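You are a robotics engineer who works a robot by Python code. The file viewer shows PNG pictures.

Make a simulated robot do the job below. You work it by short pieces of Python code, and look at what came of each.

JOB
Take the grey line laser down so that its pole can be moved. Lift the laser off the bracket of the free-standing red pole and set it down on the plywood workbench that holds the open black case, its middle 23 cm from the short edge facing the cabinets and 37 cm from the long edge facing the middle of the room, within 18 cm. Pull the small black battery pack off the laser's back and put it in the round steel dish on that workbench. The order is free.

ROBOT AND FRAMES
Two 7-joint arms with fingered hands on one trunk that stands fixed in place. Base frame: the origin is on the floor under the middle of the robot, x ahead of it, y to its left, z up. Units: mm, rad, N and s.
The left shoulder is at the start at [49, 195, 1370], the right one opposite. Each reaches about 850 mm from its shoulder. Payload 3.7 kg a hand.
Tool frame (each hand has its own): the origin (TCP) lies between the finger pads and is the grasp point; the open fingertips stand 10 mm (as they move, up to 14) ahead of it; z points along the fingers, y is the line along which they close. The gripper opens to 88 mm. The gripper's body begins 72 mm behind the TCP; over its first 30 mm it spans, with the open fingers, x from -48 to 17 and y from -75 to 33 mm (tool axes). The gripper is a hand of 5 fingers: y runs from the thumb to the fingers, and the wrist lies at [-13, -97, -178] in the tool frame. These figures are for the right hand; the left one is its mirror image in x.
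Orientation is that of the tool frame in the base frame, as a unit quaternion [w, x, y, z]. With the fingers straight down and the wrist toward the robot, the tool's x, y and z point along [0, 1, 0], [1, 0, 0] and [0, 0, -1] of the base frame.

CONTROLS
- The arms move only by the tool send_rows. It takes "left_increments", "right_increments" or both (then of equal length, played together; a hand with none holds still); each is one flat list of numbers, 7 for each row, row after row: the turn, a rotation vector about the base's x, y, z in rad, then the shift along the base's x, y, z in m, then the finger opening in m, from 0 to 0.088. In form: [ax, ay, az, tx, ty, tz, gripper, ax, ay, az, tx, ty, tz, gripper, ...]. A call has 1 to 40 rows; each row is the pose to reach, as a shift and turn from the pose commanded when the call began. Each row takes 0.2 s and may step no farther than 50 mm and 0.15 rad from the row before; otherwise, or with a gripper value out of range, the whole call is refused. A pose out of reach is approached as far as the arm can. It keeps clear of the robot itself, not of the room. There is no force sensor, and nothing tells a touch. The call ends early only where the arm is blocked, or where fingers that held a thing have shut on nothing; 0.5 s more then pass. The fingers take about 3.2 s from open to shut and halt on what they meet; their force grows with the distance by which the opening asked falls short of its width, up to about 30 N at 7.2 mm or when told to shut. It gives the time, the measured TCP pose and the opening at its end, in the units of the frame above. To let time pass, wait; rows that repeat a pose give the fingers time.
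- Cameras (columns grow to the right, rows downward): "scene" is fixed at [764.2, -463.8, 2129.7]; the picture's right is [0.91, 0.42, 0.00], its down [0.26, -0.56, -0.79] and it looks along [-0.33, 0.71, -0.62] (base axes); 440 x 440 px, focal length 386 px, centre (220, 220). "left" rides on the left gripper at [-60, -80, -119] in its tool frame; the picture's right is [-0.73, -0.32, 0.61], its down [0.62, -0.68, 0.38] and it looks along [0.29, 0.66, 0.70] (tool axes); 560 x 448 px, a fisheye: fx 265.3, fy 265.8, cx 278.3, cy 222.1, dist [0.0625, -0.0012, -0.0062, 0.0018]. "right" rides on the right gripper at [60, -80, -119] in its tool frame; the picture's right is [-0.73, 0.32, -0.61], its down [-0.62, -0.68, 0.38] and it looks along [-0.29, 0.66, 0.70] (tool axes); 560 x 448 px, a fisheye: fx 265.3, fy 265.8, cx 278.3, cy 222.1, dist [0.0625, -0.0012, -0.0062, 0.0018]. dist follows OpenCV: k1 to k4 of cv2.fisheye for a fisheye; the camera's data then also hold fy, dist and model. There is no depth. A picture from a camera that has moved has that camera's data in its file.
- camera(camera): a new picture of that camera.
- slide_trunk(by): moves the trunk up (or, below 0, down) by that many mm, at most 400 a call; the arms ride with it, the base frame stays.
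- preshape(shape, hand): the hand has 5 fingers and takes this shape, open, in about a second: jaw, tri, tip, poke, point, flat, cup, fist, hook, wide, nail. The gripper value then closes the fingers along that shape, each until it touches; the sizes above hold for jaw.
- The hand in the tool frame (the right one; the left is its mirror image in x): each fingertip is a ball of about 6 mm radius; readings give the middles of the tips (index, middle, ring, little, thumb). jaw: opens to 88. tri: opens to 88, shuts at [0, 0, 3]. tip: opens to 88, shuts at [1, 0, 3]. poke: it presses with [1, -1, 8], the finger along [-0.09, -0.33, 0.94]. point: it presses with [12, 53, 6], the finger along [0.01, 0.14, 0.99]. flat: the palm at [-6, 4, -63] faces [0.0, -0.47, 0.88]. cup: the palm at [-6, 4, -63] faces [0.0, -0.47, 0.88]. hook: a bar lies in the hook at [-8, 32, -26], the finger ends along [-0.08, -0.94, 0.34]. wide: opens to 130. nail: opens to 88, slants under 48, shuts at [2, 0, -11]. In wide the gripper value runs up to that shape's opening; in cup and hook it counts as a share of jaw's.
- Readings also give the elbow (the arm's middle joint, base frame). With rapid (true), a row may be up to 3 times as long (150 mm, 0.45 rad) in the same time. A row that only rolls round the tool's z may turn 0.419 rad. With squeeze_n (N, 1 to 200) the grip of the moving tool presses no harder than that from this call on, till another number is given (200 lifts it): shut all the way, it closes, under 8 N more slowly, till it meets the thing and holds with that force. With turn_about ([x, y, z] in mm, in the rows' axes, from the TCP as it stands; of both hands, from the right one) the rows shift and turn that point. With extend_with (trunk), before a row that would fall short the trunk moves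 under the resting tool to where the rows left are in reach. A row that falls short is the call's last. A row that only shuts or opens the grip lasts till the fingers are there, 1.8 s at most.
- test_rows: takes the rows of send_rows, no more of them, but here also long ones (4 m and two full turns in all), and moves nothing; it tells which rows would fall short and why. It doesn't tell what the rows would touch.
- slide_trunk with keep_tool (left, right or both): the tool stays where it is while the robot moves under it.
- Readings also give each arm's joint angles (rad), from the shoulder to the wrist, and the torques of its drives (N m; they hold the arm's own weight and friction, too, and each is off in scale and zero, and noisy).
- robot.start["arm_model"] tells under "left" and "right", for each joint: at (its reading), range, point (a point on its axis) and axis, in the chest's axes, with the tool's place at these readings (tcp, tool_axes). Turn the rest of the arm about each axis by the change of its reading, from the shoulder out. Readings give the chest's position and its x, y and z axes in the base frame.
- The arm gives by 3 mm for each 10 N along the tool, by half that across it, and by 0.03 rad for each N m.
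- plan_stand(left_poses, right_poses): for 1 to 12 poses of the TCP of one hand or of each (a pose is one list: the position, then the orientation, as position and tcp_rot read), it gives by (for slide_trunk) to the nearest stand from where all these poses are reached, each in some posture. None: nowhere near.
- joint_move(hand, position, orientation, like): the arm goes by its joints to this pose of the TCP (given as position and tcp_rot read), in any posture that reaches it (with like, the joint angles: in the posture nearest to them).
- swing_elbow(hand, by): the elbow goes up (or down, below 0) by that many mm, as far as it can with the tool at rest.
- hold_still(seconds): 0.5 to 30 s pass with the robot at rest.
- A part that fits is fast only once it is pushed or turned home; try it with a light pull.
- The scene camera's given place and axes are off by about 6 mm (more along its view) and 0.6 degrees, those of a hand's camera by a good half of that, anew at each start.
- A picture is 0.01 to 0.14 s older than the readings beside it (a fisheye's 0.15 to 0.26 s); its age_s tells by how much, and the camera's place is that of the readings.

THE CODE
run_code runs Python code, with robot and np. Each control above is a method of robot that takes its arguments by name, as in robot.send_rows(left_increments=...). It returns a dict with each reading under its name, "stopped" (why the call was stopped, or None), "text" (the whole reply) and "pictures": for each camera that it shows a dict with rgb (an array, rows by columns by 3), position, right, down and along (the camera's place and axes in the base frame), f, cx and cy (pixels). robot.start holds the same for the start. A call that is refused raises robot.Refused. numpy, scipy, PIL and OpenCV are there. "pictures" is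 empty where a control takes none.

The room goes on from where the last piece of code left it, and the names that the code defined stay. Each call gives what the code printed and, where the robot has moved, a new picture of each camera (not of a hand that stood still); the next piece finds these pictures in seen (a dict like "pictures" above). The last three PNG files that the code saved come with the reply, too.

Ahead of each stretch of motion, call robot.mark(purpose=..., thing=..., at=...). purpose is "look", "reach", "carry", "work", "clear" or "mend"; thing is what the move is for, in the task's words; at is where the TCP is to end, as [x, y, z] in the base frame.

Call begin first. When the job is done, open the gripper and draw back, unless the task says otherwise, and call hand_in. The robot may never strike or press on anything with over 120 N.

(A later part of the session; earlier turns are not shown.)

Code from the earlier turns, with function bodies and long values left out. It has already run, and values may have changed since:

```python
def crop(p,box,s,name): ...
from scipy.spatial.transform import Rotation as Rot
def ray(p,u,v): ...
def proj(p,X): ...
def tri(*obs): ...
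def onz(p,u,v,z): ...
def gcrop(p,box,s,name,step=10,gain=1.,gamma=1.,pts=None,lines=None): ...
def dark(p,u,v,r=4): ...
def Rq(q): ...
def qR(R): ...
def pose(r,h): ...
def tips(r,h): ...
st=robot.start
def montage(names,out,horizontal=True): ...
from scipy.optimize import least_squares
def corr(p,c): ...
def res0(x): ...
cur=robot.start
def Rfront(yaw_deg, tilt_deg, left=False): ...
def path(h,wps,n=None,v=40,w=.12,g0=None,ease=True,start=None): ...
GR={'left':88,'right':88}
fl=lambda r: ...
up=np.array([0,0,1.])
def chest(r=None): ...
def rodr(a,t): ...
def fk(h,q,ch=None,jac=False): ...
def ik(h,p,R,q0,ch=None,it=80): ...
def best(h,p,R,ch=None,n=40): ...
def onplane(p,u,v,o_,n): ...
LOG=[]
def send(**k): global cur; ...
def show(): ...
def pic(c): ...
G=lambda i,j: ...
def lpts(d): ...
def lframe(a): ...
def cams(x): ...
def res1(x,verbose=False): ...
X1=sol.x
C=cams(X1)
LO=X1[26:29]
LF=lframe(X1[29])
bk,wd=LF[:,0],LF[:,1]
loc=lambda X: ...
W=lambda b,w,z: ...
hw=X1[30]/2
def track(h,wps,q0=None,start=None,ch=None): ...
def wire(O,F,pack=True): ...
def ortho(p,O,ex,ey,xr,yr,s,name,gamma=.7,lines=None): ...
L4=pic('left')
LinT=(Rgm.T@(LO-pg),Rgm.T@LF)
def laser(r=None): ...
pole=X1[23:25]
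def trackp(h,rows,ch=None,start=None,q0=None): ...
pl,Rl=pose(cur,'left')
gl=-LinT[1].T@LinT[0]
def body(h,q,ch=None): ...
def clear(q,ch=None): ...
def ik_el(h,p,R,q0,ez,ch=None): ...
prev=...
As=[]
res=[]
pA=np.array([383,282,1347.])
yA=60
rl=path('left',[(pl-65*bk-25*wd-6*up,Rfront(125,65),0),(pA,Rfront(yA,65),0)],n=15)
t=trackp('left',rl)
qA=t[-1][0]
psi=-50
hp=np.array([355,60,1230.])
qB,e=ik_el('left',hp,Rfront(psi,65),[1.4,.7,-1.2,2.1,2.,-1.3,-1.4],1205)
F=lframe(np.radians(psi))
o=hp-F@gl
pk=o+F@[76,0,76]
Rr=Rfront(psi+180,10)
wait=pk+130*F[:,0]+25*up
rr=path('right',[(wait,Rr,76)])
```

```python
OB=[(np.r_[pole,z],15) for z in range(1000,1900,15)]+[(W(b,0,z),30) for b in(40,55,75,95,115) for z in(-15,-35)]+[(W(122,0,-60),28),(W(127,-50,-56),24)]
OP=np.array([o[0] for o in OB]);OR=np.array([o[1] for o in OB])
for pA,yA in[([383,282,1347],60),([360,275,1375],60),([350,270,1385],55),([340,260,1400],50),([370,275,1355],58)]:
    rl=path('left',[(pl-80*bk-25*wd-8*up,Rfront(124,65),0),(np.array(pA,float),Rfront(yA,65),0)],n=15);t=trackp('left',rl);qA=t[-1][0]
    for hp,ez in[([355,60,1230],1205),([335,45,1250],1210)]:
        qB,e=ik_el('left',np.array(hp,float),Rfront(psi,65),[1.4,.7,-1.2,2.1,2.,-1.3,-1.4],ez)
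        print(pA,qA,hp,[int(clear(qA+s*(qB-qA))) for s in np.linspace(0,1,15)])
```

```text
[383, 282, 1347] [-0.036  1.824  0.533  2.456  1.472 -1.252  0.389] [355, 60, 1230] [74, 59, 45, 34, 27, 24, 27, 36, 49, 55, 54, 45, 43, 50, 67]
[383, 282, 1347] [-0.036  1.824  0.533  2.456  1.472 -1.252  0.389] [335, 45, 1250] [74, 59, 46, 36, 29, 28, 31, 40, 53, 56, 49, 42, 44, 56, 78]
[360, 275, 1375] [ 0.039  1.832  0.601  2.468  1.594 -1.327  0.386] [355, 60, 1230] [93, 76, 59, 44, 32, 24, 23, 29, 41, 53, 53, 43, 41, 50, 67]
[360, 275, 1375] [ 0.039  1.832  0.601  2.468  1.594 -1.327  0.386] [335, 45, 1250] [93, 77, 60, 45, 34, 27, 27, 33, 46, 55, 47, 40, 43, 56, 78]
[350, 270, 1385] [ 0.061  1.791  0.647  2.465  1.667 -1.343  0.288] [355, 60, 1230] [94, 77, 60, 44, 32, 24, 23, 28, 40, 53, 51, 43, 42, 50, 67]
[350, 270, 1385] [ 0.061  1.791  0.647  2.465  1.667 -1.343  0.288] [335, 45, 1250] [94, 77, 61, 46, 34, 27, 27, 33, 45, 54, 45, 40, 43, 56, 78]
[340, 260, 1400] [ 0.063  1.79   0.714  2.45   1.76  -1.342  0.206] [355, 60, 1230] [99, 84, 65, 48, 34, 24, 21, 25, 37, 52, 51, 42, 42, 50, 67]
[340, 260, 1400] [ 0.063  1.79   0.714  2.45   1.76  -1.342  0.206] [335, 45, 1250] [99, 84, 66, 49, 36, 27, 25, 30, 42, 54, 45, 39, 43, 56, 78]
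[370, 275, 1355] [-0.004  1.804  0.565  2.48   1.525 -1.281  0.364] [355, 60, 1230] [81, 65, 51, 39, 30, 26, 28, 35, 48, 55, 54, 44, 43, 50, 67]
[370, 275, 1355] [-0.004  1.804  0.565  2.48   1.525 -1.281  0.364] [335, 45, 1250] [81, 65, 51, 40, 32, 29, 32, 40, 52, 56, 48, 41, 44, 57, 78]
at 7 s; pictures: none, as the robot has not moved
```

```python
pA=np.array([385,283,1335.]);yA=60;hp=np.array([328,58,1225.]);psi=-50
rl=path('left',[(pl-80*bk-25*wd-8*up,Rfront(124,65),0),(pA,Rfront(yA,65),0)],n=16);t=trackp('left',rl);qA=t[-1][0]
qB,e=ik_el('left',hp,Rfront(psi,65),[1.4,.7,-1.2,2.1,2.,-1.3,-1.4],1195)
cl=[int(clear(qA+s*(qB-qA))) for s in np.linspace(0,1,15)];print(qA,qB,cl)
F=lframe(np.radians(psi));o=hp-F@gl;pk=o+F@[76,0,76];Rr=Rfront(psi+180,10);wait=pk+130*F[:,0]+20*up
rr=path('right',[(wait,Rr,80)],n=16)
tt=robot.test_rows(left_increments=fl(rl),right_increments=fl(rr))['text'];print(tt)
print(robot.test_rows(right_increments=fl(path('right',[(wait,Rr,76),(pk,Rr,76)])))['text'])
if min(cl)>=30 and 'short' not in tt:
    robot.mark(purpose='carry',thing='grey line laser',at=fl(hp))
    send(left=rl,right=rr)
    qA=np.array(cur['left_joint angles']);print([int(clear(qA+s*(qB-qA))) for s in np.linspace(0,1,15)],cur['chest position'])
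```

```text
[-0.049  1.808  0.506  2.471  1.428 -1.24   0.401] [ 0.791  0.658 -0.566  2.311  1.803 -1.628 -1.15 ] [69, 55, 44, 36, 32, 32, 37, 46, 59, 63, 60, 50, 47, 51, 65]
every row is in reach
left fingertips at the last pose, as now bent (base frame): [[415.0, 262.0, 1330.0], [422.0, 272.0, 1336.0], [427.0, 282.0, 1345.0], [432.0, 287.0, 1360.0], [358.0, 299.0, 1331.0]]
right fingertips at the last pose, as now bent (base frame): [[483.0, -58.0, 1250.0], [485.0, -58.0, 1236.0], [488.0, -62.0, 1223.0], [498.0, -77.0, 1213.0], [408.0, -123.0, 1245.0]]
every row is in reach
right fingertips at the last pose, as now bent (base frame): [[400.0, 42.0, 1230.0], [401.0, 42.0, 1216.0], [405.0, 37.0, 1203.0], [415.0, 22.0, 1193.0], [325.0, -23.0, 1225.0]]
t 10.5 stopped None
left [385.0, 280.7, 1334.9] [-0.107, 0.846, 0.488, 0.186] g 62.4 q [-0.136, 1.775, 0.607, 2.471, 1.421, -1.278, 0.396] tau [7.93, 10.92, 7.38, -4.15, -0.99, 0.4, 0.03] el [85.6, 515.4, 1453.3]
right [448.5, -91.1, 1246.5] [-0.583, 0.325, 0.693, 0.273] g 79.2 q [1.082, 1.009, -1.241, 1.733, 2.744, -0.925, -0.058] tau [14.64, 2.93, 8.84, 1.22, 0.45, 0.05, 0.04] el [230.7, -463.4, 1286.7]
[67, 55, 45, 39, 36, 37, 42, 51, 63, 67, 66, 55, 51, 55, 68] [27.4, -0.9, 1370.2]
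at 10 s; pictures: scene, right, left
```

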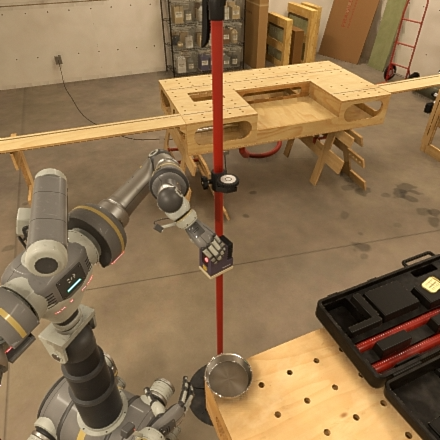

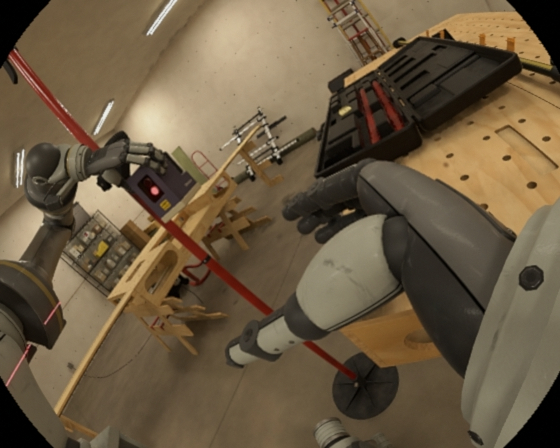

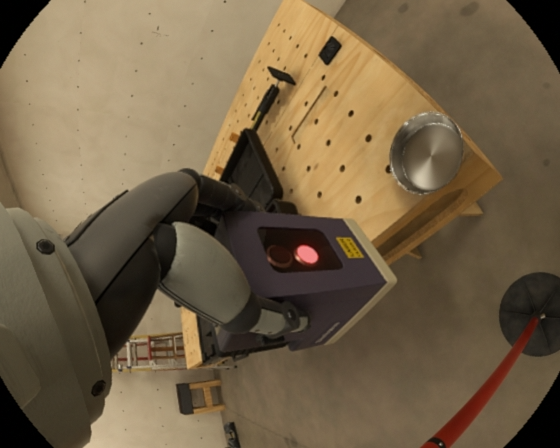

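```python
L6=pic('left');S6=pic('scene');R6=pic('right')
robot.mark(purpose='carry',thing='grey line laser',at=fl(hp))
cur=robot.joint_move(hand='left',position=fl(hp),orientation=qR(Rfront(psi,65)),like=fl(qB));LOG.append(cur);show();print(cur['text'])
L7=pic('left');S7=pic('scene');R7=pic('right')
gcrop(R7,(100,130,380,400),3.6,'a.png',gamma=.6,lines=wire(*laser()))
gcrop(S7,(110,260,220,380),8,'b.png',gamma=.6,lines=wire(*laser()))
```

```text
t 14.3 stopped None
left [328.3, 59.0, 1225.6] [0.089, 0.885, -0.412, 0.198] g 60.6 q [0.874, 0.747, -0.67, 2.313, 1.845, -1.524, -1.176] tau [12.76, 2.38, 6.86, 1.2, 0.53, 1.07, 0.0] el [265.1, 406.4, 1222.9]
right [448.3, -90.9, 1246.2] [-0.583, 0.325, 0.693, 0.273] g 79.2 q [1.087, 1.011, -1.246, 1.735, 2.745, -0.923, -0.056] tau [14.4, 3.4, 9.16, 1.33, 0.56, 0.01, -0.05] el [230.7, -463.4, 1286.7]
time_s: 14.3
left_position: [328.3, 59.0, 1225.6]
left_tcp_rot: [0.089, 0.885, -0.412, 0.198]
left_gripper_width: 60.6
left_shape: jaw
left_fingertips: [[-7.1, 36.4, 4.4], [7.8, 36.9, 4.3], [23.1, 36.8, 0.3], [35.2, 39.1, -10.6], [0.4, -31.6, 2.6]]
left_joint angles: [0.874, 0.747, -0.67, 2.313, 1.845, -1.524, -1.176]
left_joint torques: [12.76, 2.38, 6.86, 1.2, 0.53, 1.07, 0.0]
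left_elbow: [265.1, 406.4, 1222.9]
right_position: [448.3, -90.9, 1246.2]
right_tcp_rot: [-0.583, 0.325, 0.693, 0.273]
right_gripper_width: 79.2
right_shape: jaw
right_fingertips: [[5.2, 46.5, 3.2], [-8.4, 45.8, 3.4], [-23.1, 47.1, 0.1], [-35.7, 46.3, -15.5], [-0.1, -47.9, 1.5]]
right_joint angles: [1.087, 1.011, -1.246, 1.735, 2.745, -0.923, -0.056]
right_joint torques: [14.4, 3.4, 9.16, 1.33, 0.56, 0.01, -0.05]
right_elbow: [230.7, -463.4, 1286.7]
trunk travel left (down, up): [-385.0, 31.0]
chest position: [28.7, 0.5, 1368.3]
chest axes: [[1.0, 0.0, 0.0032], [0.0, 1.0, -0.0001], [-0.0032, 0.0001, 1.0]]
at 14 s; pictures: scene, left, a.png, b.png
```

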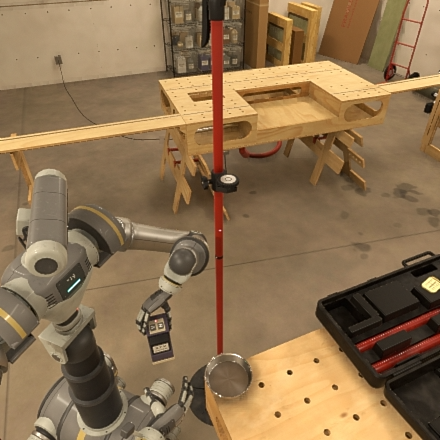

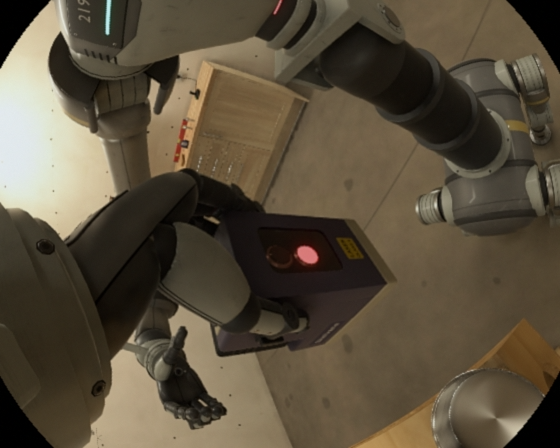

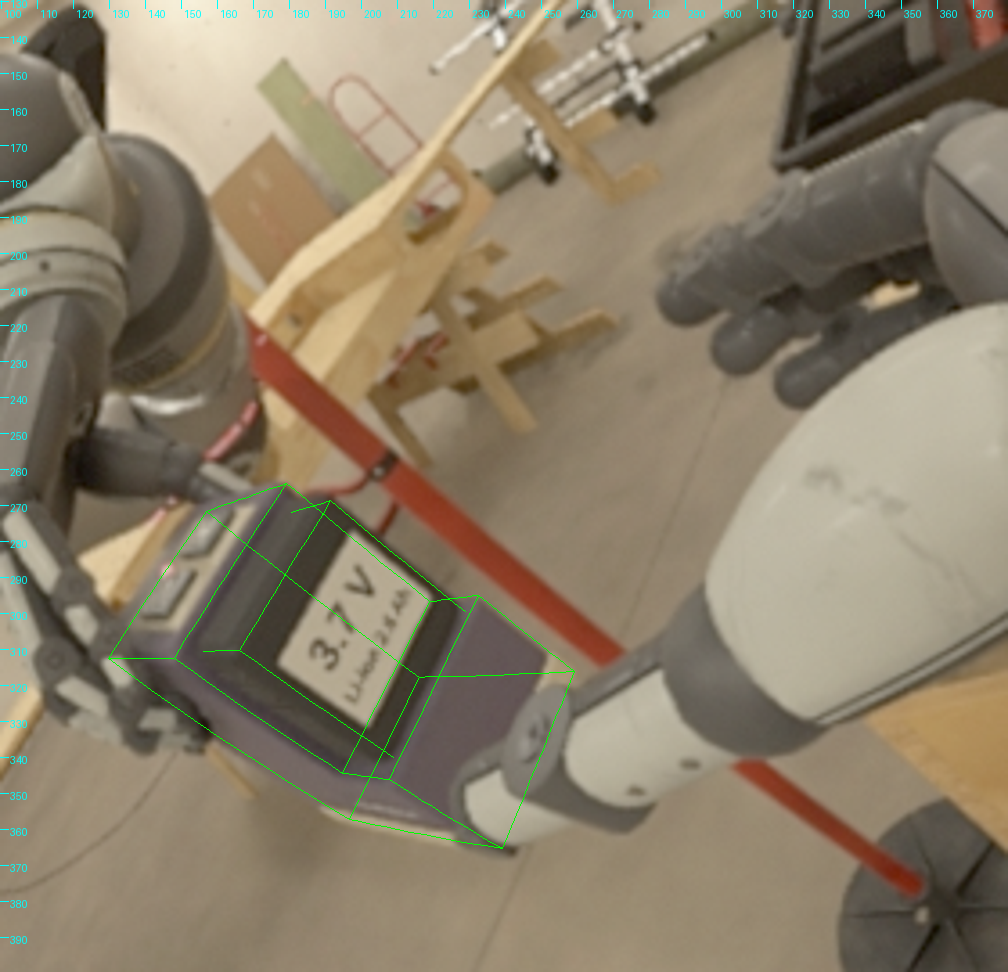

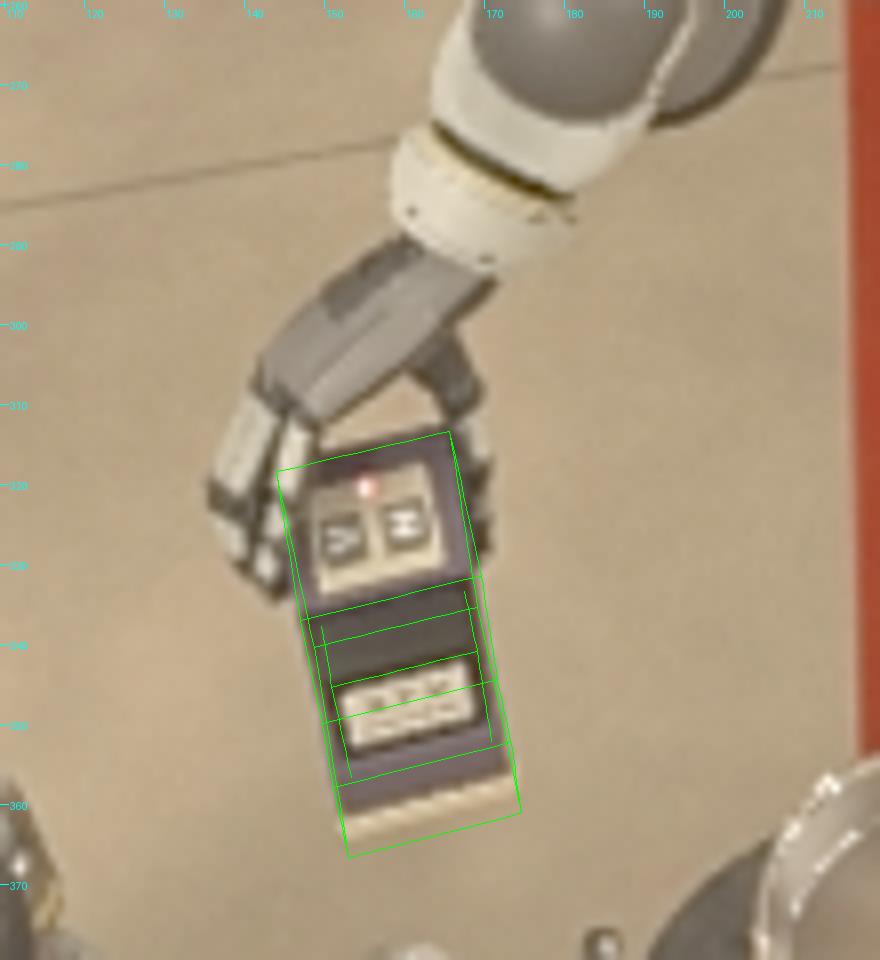

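```python
gcrop(L4,(205,205,410,370),5,'t1.bmp',gamma=.6);gcrop(L7,(205,205,410,370),5,'t2.bmp',gamma=.45)
montage(['t1.bmp','t2.bmp'],'a.png',False)
gcrop(R7,(120,250,270,375),7,'b.png',gamma=.6,step=5)
gcrop(S6,(185,215,245,285),8,'t1.bmp',gamma=.7);gcrop(R6,(110,135,205,230),6,'t2.bmp',gamma=.7);montage(['t1.bmp','t2.bmp'],'c.png')
print(laser())
```

```text
(array([ 317.025,   69.108, 1149.757]), array([[ 0.65 , -0.76 , -0.   ],
       [-0.76 , -0.65 , -0.003],
       [-0.003, -0.002,  1.   ]]))
at 14 s; pictures: a.png, b.png, c.png
```

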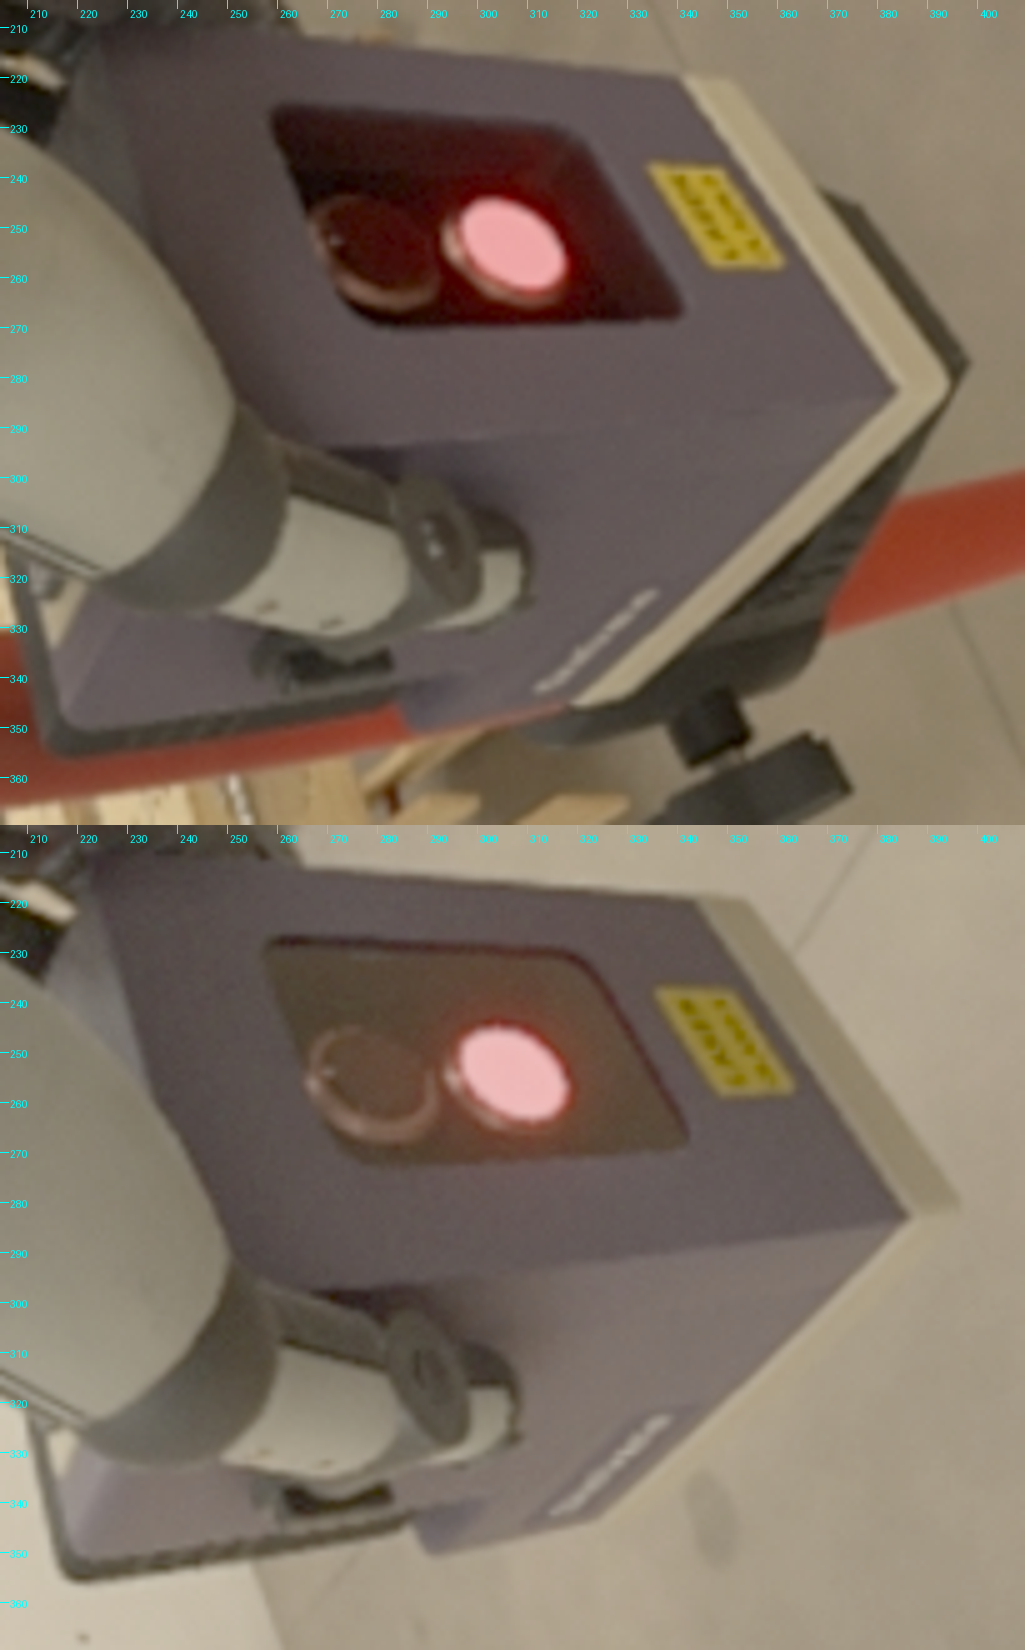

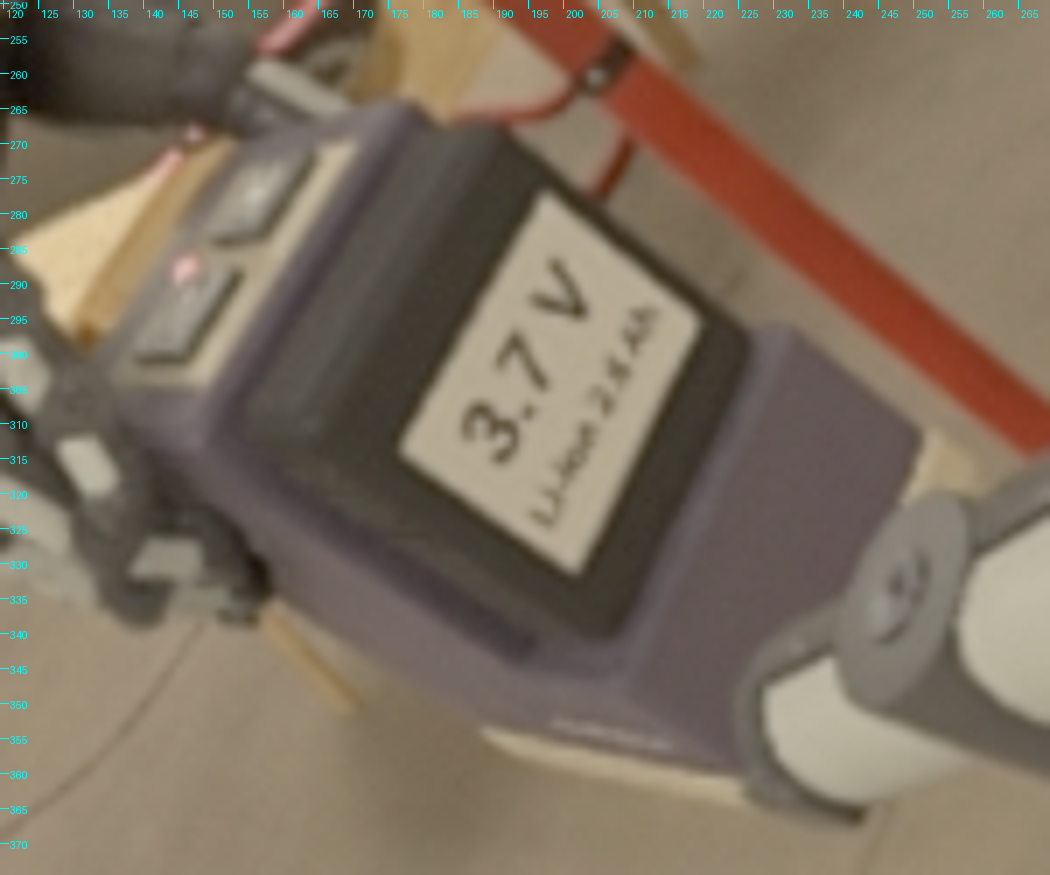

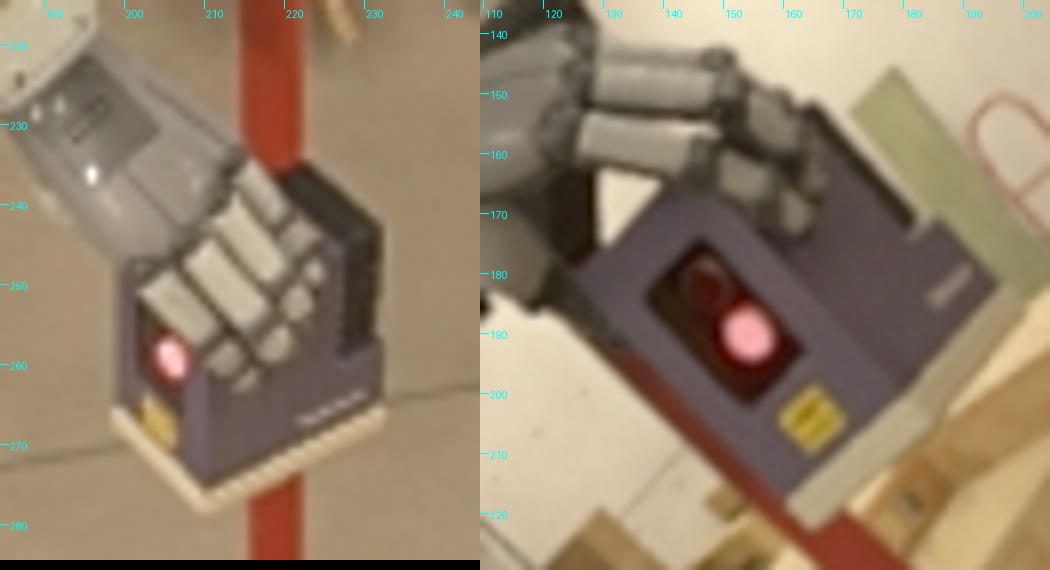

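```python
M=lpts(X1[30:39]);M={k:np.array(v,float) for k,v in M.items()}
M['BRB']=np.array([87.3,30.3,0])
f4=dict(l1=(333.8,237),l2=(349,238),l3=(361.5,257.8),l4=(346.3,258),w1=(258.7,226.2),FLb=(384.4,282.6),FRb=(340.6,219.7))
f7=dict(l1=(335.3,236.8),l2=(351.3,237.2),l3=(363.7,257.8),l4=(348.3,258.6),w1=(257.3,227.8),FLb=(386.8,282.8),FRb=(343,219.5))
s4=dict(t1=(335.5,323),t2=(311.5,342.6),n=(287,350));s7=dict(t1=(338.3,323),t2=(314.7,342),n=(290,350.4))
# reference pose in picture L4 from the base corners, then read the other marks off it
P4={k:loc(onplane(L4,*uv,LO,bk))[0] for k,uv in f4.items()}
P4.update(t1=loc(onplane(C['L1'],335.6,271.8,W(0,-hw,0),wd))[0],t2=loc(onplane(C['L1'],323.7,293,W(0,-hw,0),wd))[0],n=np.array([86,-29.5,44]))
def fitpose(items,O0,F0):
    def r(x):
        F=F0@Rot.from_rotvec(x[3:]).as_matrix();O=O0+F0@x[:3]
        return np.concatenate([(proj(p,O+F@m)[0]-uv)/s for p,m,uv,s in items])
    s=least_squares(r,np.zeros(6));print('fit',s.x,np.abs(s.fun).max())
    return O0+F0@s.x[:3],F0@Rot.from_rotvec(s.x[3:]).as_matrix()
fitpose([(L4,P4[k],uv,1) for k,uv in {**f4,**s4}.items()],LO,LF)
itL=[(L7,P4[k],uv,1) for k,uv in {**f7,**s7}.items()]
fitpose(itL,*laser())
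itR=[(R7,M['LED'],(146,288),1),(R7,M['pBL'],(171,269.7),1),(R7,M['pBR'],(149,304.3),1),(R7,M['BLb'],(251.3,311),1),(R7,M['FRb'],(188,353.5),1)]
fitpose(itR,*laser())
itS=[(S7,M['LED'],(155.4,320.2),.7),(S7,M['pBL'],(165.2,330),.7),(S7,M['pBR'],(149.6,333.8),.7),(S7,M['pFL'],(162.5,317),.7),(S7,M['BLB'],(174,360),.7),(S7,M['BRB'],(152.7,365.3),.7)]
O7,F7=fitpose(itL+itR+itS,*laser());print(O7,F7)
lab=[onplane(R7,*uv,O7+F7@[86.5,0,0],F7[:,0]) for uv in[(197,276.5),(220,295.5),(202,331.8),(176.3,313.8)]]
print((np.array(lab)-O7)@F7)
gcrop(R7,(120,250,270,375),7,'b.png',gamma=.6,step=5,lines=wire(O7,F7))
```

```text
fit [ 0.248  0.265 -0.397 -0.001  0.004  0.01 ] 1.6526565137297098
fit [-1.549 -4.303 -0.316 -0.01   0.044  0.02 ] 1.583347473239428
fit [ 2.464  2.27   4.643 -0.005  0.023 -0.007] 0.6131922306562387
fit [-2.865 -5.229  1.343 -0.022  0.027  0.03 ] 4.615141948057271
[ 319.138   74.678 1151.12 ] [[ 0.627 -0.779 -0.   ]
 [-0.779 -0.626 -0.038]
 [-0.03  -0.024  0.999]]
[[ 86.5   -20.473  89.6  ]
 [ 86.5   -19.987  56.734]
 [ 86.5    22.129  56.441]
 [ 86.5    21.669  89.006]]
at 14 s; pictures: b.png
```

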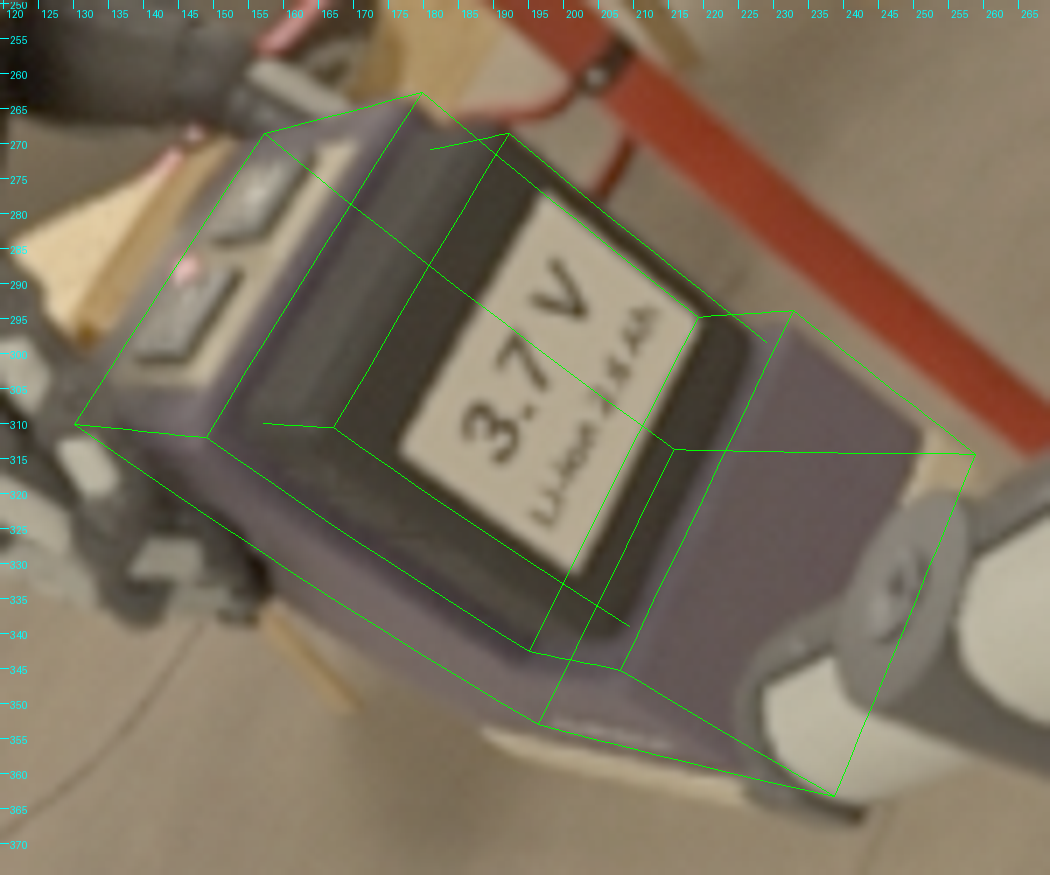

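```python
Rloc=np.c_[[0,0,1.],[0,-1.,0],[-1.,0,0]]   # columns: tool x,y,z in laser (b,w,up)
def Rpack(F,tilt=6):
    t=np.radians(tilt);z=-F[:,0]*np.cos(t)-F[:,2]*np.sin(t);y=-F[:,1];return np.c_[np.cross(y,z),y,z]
pk=O7+F7@[77,0,74];Rr=Rpack(F7)
robot.mark(purpose='reach',thing='black battery pack',at=fl(pk))
cur=robot.preshape(shape='tri',hand='right');print(cur['right_gripper_width'],cur['right_fingertips']);GR['right']=min(88,cur['right_gripper_width'])
send(right=path('right',[(pk+32*F7[:,0],Rr,70)],n=5))
R8=pic('right');L8=pic('left');S8=pic('scene');print(cur['right_fingertips'])
gcrop(R8,(100,210,330,390),4.6,'a.png',gamma=.6,lines=wire(O7,F7))
gcrop(S8,(120,295,210,400),9,'b.png',gamma=.6,lines=wire(O7,F7),pts=tips(cur,'right'))
gcrop(L8,(150,290,350,440),5,'c.png',gamma=.6,pts=tips(cur,'right'))
```

```text
81.8 [[7.2, 48.0, 3.7], [-7.1, 50.0, 3.5], [-21.0, -5.2, -43.6], [-31.2, -7.6, -46.2], [0.4, -49.2, 0.9]]
t 16.8 stopped None
left [328.4, 58.5, 1225.3] [0.089, 0.886, -0.411, 0.198] g 60.6 q [0.869, 0.747, -0.67, 2.313, 1.841, -1.522, -1.178] tau [12.37, 2.9, 6.68, 1.14, 0.5, 1.12, -0.07] el [262.0, 404.5, 1225.2]
right [385.8, -12.8, 1221.8] [-0.608, 0.309, 0.666, 0.303] g 68.5 q [0.757, 0.911, -1.03, 1.977, 2.524, -0.684, 0.073] tau [12.09, 3.86, 7.72, 2.11, 0.48, 0.04, 0.0] el [214.7, -441.1, 1218.2]
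[[6.8, 39.5, 3.7], [-7.8, 40.2, 4.1], [-20.1, -5.2, -46.9], [-30.7, -7.2, -52.1], [0.0, -38.2, 2.8]]
at 17 s; pictures: scene, right, a.png, b.png, c.png
```

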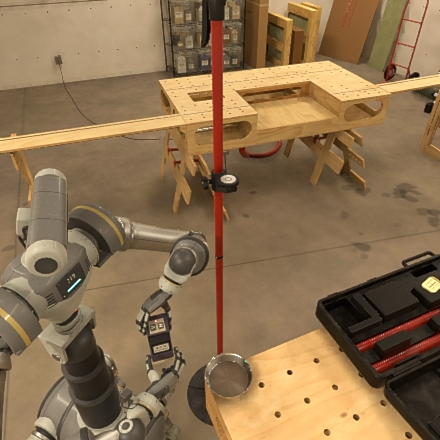

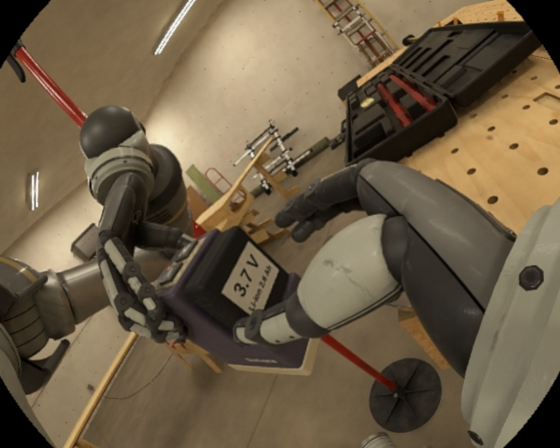

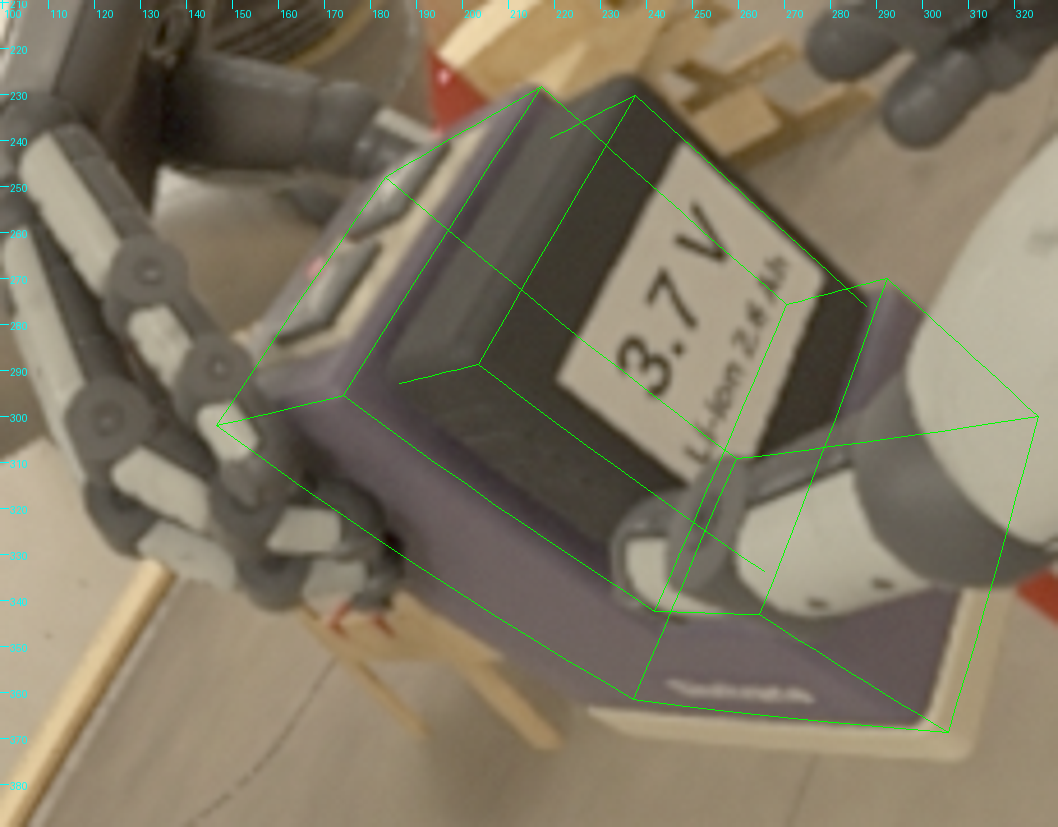

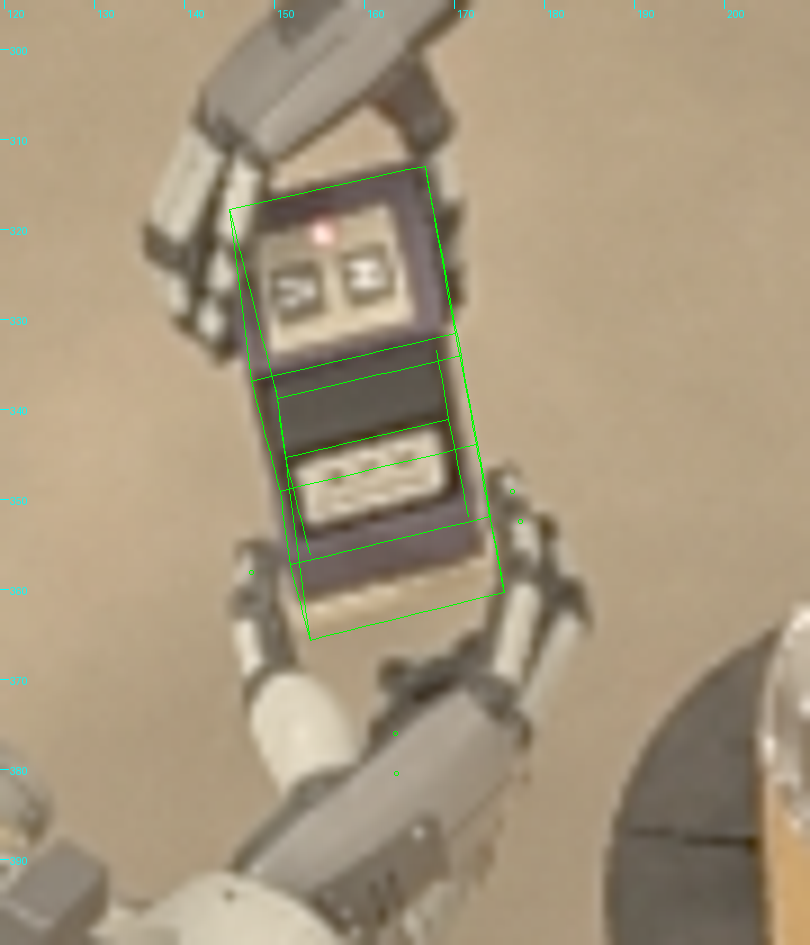

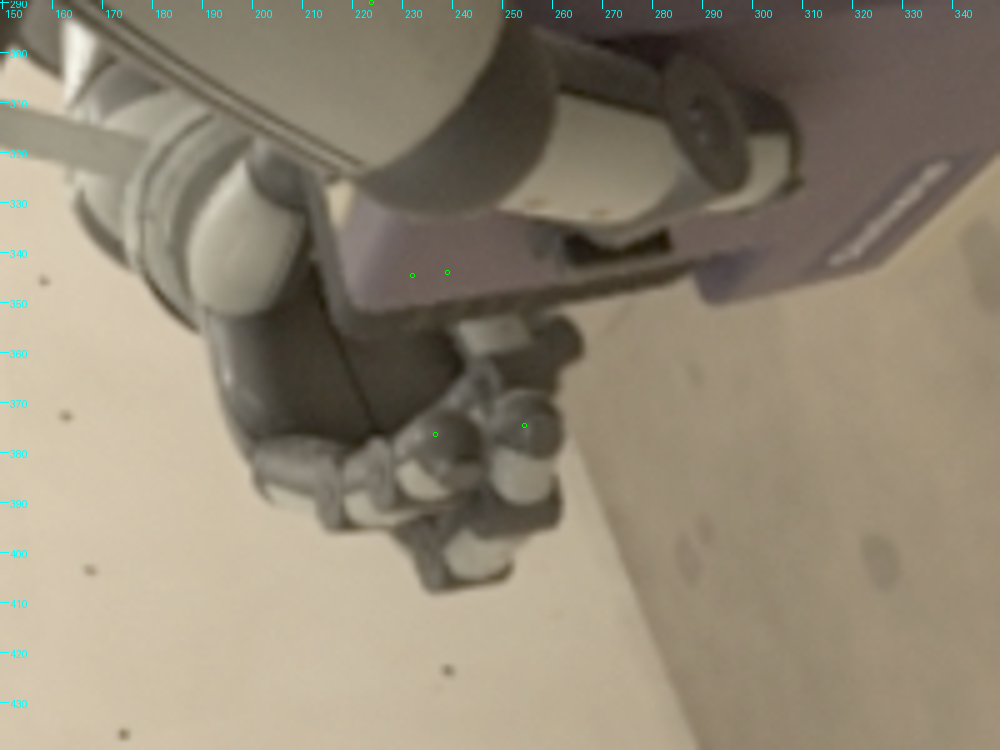

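```python
pr,Rrm=pose(cur,'right')
for a,b,c in[((197,276.5),(247.7,240.5),(167.6,341.8)),((220,295.5),(279,270.5),(169.2,348.5)),((176.3,313.8),(220.3,292),(152,346))]:
    X,e=tri((R7,*a),(R8,*b));X2,e2_=tri((R8,*b),(S8,*c));print((X-O7)@F7,e,(X2-O7)@F7,e2_,(X2-pr)@Rrm)
it8=[(R8,M['LED'],(168,267.5),1),(R8,M['pBL'],(206.5,236),1),(R8,M['pBR'],(172.5,285.5),1),(R8,M['FRb'],(227.3,363),1),(R8,np.array([87.3,30.3,11.4]),(301,368),1.5),(R8,M['BRB'],(310.5,375.5),1.5)]
O8,F8=fitpose(it8+itR+itS,O7,F7)
for uv in[(173,365.5),(163,368)]:print('knuckle',(onplane(S8,*uv,pr-20*Rrm[:,0],Rrm[:,0])-pr)@Rrm)
print((tips(cur,'right')-O8)@F8,(pr-O8)@F8)
gcrop(R8,(140,210,330,390),5.5,'a.png',gamma=.6,lines=wire(O8,F8))
```

```text
[ 93.187 -17.763  91.773] [0.6, 0.6] [ 84.465 -20.951  89.533] [3.2, 3.2] [17.896 22.11  21.544]
[ 92.731 -17.324  59.716] [0.5, 0.5] [ 83.715 -21.06   55.557] [2.8, 2.8] [-15.804  22.092  25.932]
[97.155 24.142 93.128] [0.4, 0.4] [84.147 20.812 88.403] [2.5, 2.5] [ 16.96  -19.657  21.947]
fit [ 4.762  7.193  2.36   0.021 -0.018 -0.038] 3.117443757978132
knuckle [-20.     22.81  -23.396]
knuckle [-20.     -3.519 -23.419]
[[101.683 -40.128  77.193]
 [102.617 -41.152  62.637]
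 [152.732   6.002  53.781]
 [158.778   7.986  43.637]
 [100.204  37.384  68.584]] [104.457  -0.663  69.774]
at 17 s; pictures: a.png
```

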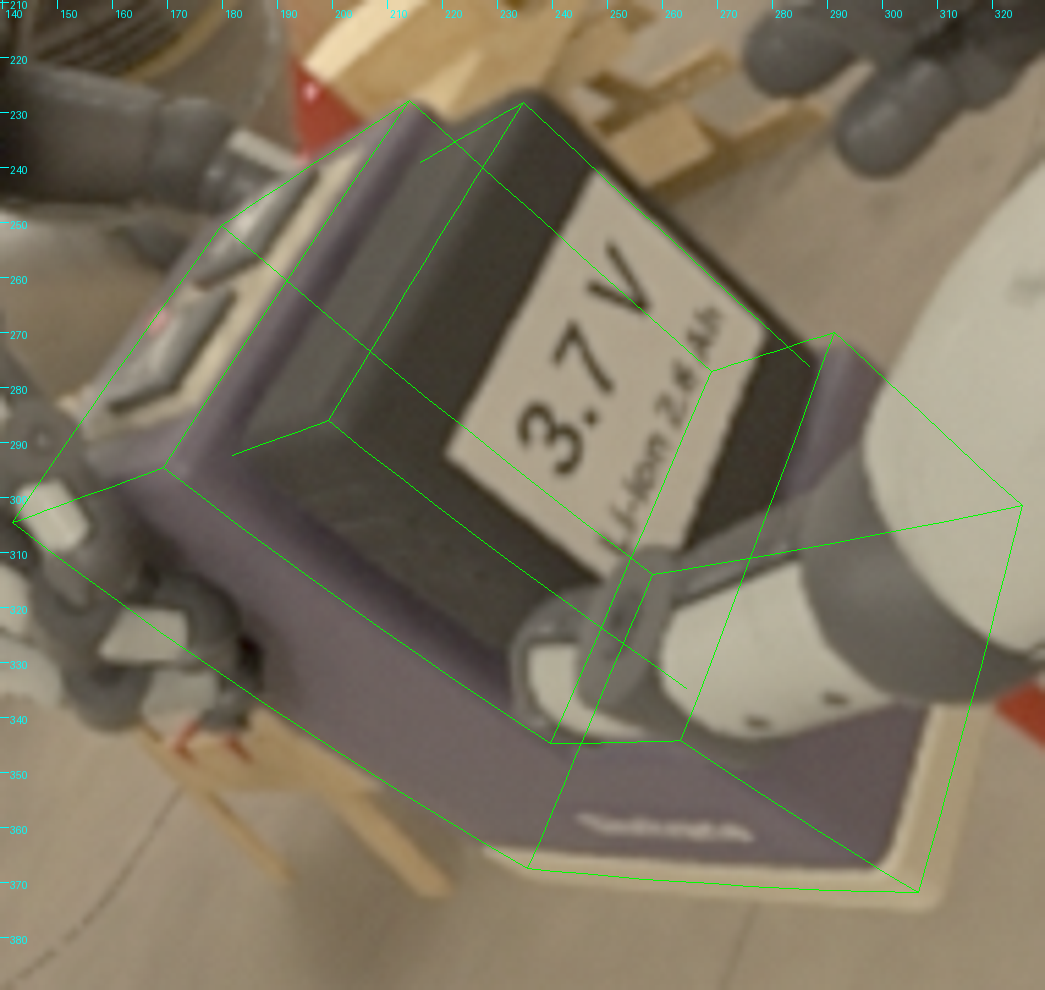

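```python
ax=(F7[:,0]+F8[:,0]);ax/=np.linalg.norm(ax);print(ax)
robot.mark(purpose='reach',thing='black battery pack',at=fl(pr-29.5*ax))
send(right=[np.r_[0,0,0,-ax*d/1000,g_/1000] for d,g_ in[(9,68),(20,66),(27,64),(29.5,64),(29.5,60),(29.5,0)]])
R9=pic('right');L9=pic('left');S9=pic('scene');print(cur['right_fingertips'])
gcrop(R9,(130,190,360,380),4.6,'a.png',gamma=.6)
gcrop(S9,(120,295,210,400),9,'b.png',gamma=.6)
gcrop(L9,(150,290,350,440),5,'c.png',gamma=.6)
```

```text
[ 0.641 -0.767 -0.02 ]
t 19.9 stopped None
left [328.6, 58.6, 1225.1] [0.09, 0.885, -0.412, 0.197] g 60.5 q [0.869, 0.747, -0.672, 2.311, 1.841, -1.522, -1.178] tau [12.42, 2.7, 7.04, 1.27, 0.74, 1.06, -0.02] el [262.0, 404.5, 1225.2]
right [367.5, 9.1, 1221.9] [-0.61, 0.308, 0.666, 0.301] g 38.8 q [0.763, 0.89, -1.073, 2.047, 2.464, -0.597, 0.119] tau [11.89, 2.85, 7.96, 2.14, 0.32, 0.19, 0.01] el [218.7, -437.8, 1213.1]
[[6.7, 30.7, 2.5], [-7.6, 30.3, 3.5], [-20.7, -6.2, -51.4], [-29.8, -7.1, -56.0], [-0.2, -28.6, 1.5]]
at 20 s; pictures: scene, right, a.png, b.png, c.png
```

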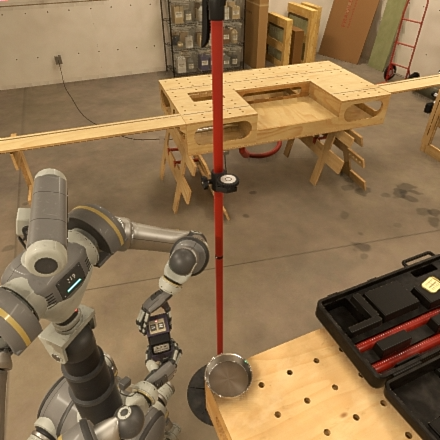

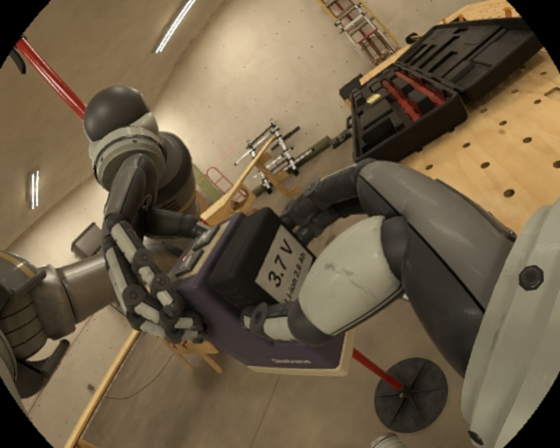

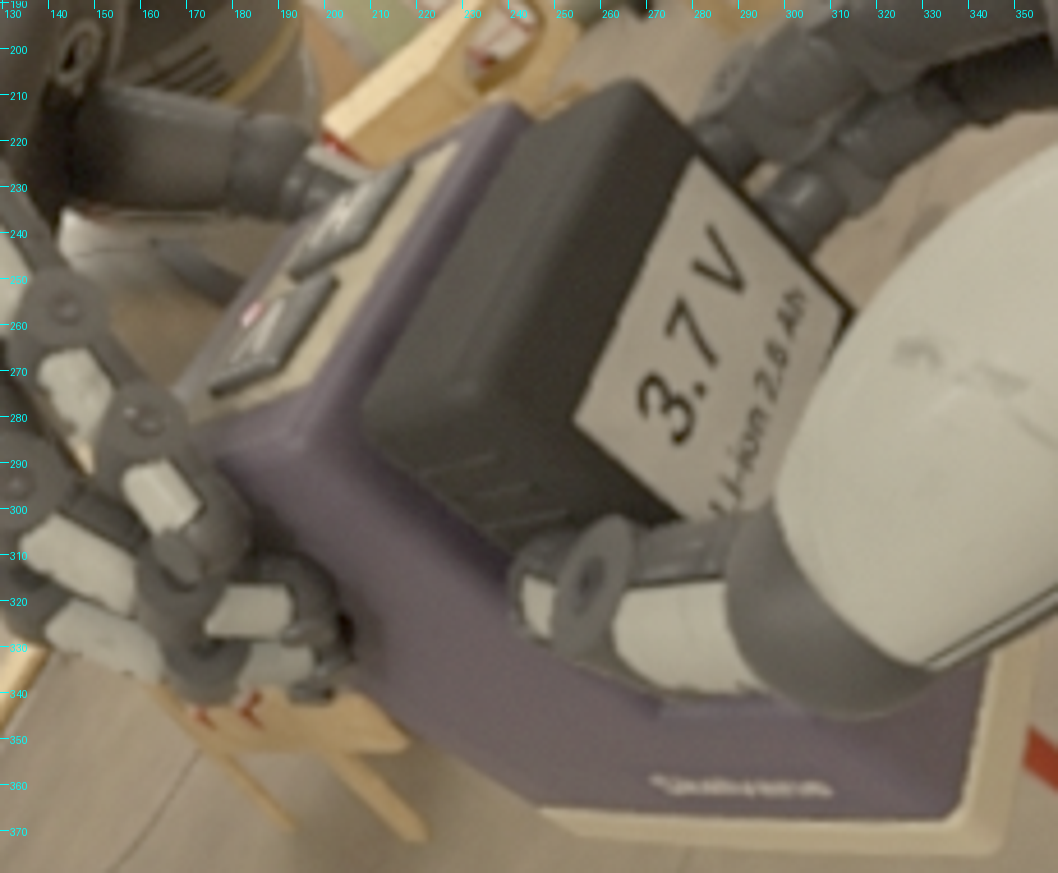

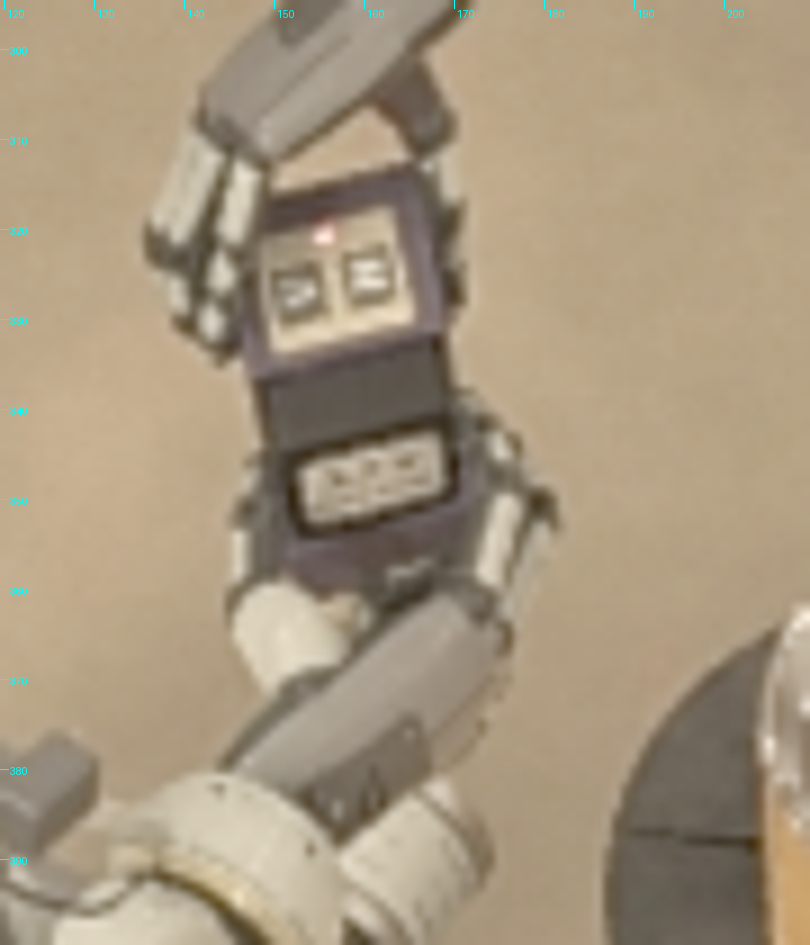

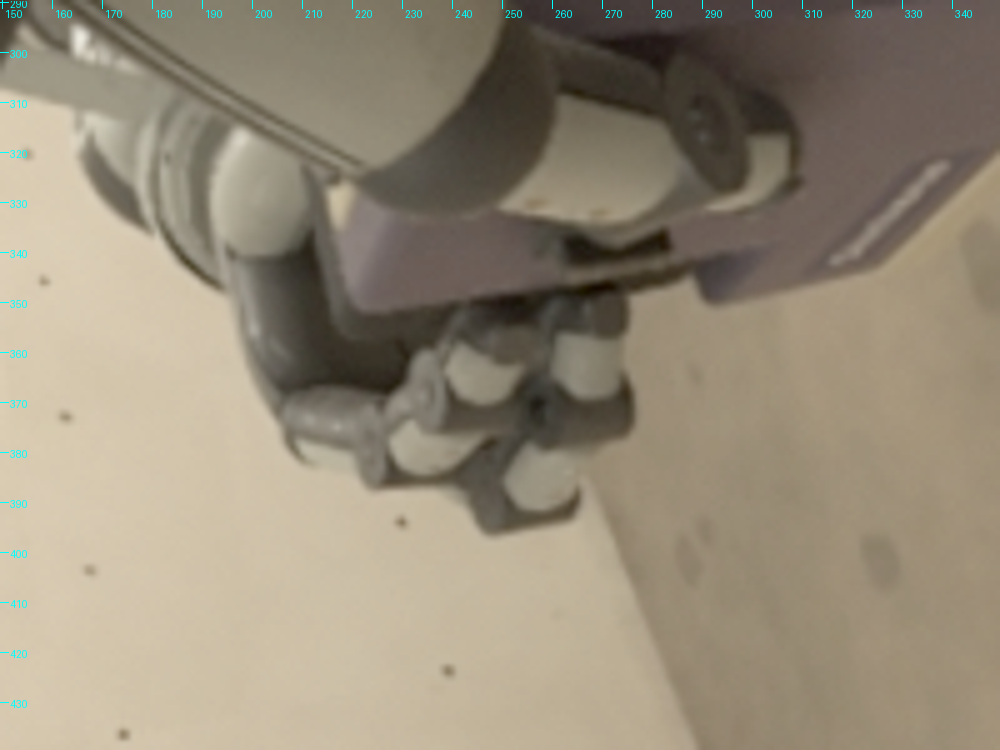

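```python
pr,Rrm=pose(cur,'right');PG=cur
uu=F7[:,2]
robot.mark(purpose='work',thing='black battery pack',at=fl(pr+6*ax+5*uu))
send(right=[np.r_[0,0,0,(6*ax+5*uu)*s/1000,0] for s in(.33,.66,1)])
R10=pic('right');L10=pic('left');S10=pic('scene');print(cur['right_fingertips'])
print('R moved',(pose(cur,'right')[0]-pr)@F7,'L moved',(pose(cur,'left')[0]-pose(PG,'left')[0])@F7)
gcrop(R10,(130,190,360,380),4.6,'a.png',gamma=.6)
gcrop(S10,(120,295,210,400),9,'b.png',gamma=.6)
gcrop(L10,(150,290,350,440),5,'c.png',gamma=.6)
```

```text
t 20.9 stopped None
left [329.5, 56.4, 1226.0] [0.091, 0.885, -0.41, 0.2] g 60.6 q [0.869, 0.744, -0.67, 2.311, 1.838, -1.517, -1.178] tau [11.85, 3.91, 6.02, 2.09, 1.14, -0.1, 0.19] el [262.0, 404.5, 1225.2]
right [368.8, 5.8, 1225.7] [-0.609, 0.308, 0.666, 0.299] g 37.9 q [0.768, 0.894, -1.063, 2.044, 2.47, -0.609, 0.124] tau [13.28, 4.35, 10.35, 1.0, 0.56, 0.72, 0.21] el [220.8, -440.5, 1216.4]
[[6.7, 30.7, 2.5], [-7.6, 30.3, 3.5], [-21.7, -4.7, -55.3], [-30.8, -5.4, -58.6], [-0.7, -28.3, 2.7]]
R moved [3.272 0.961 3.923] L moved [2.251 0.654 0.983]
at 21 s; pictures: scene, right, a.png, b.png, c.png
```

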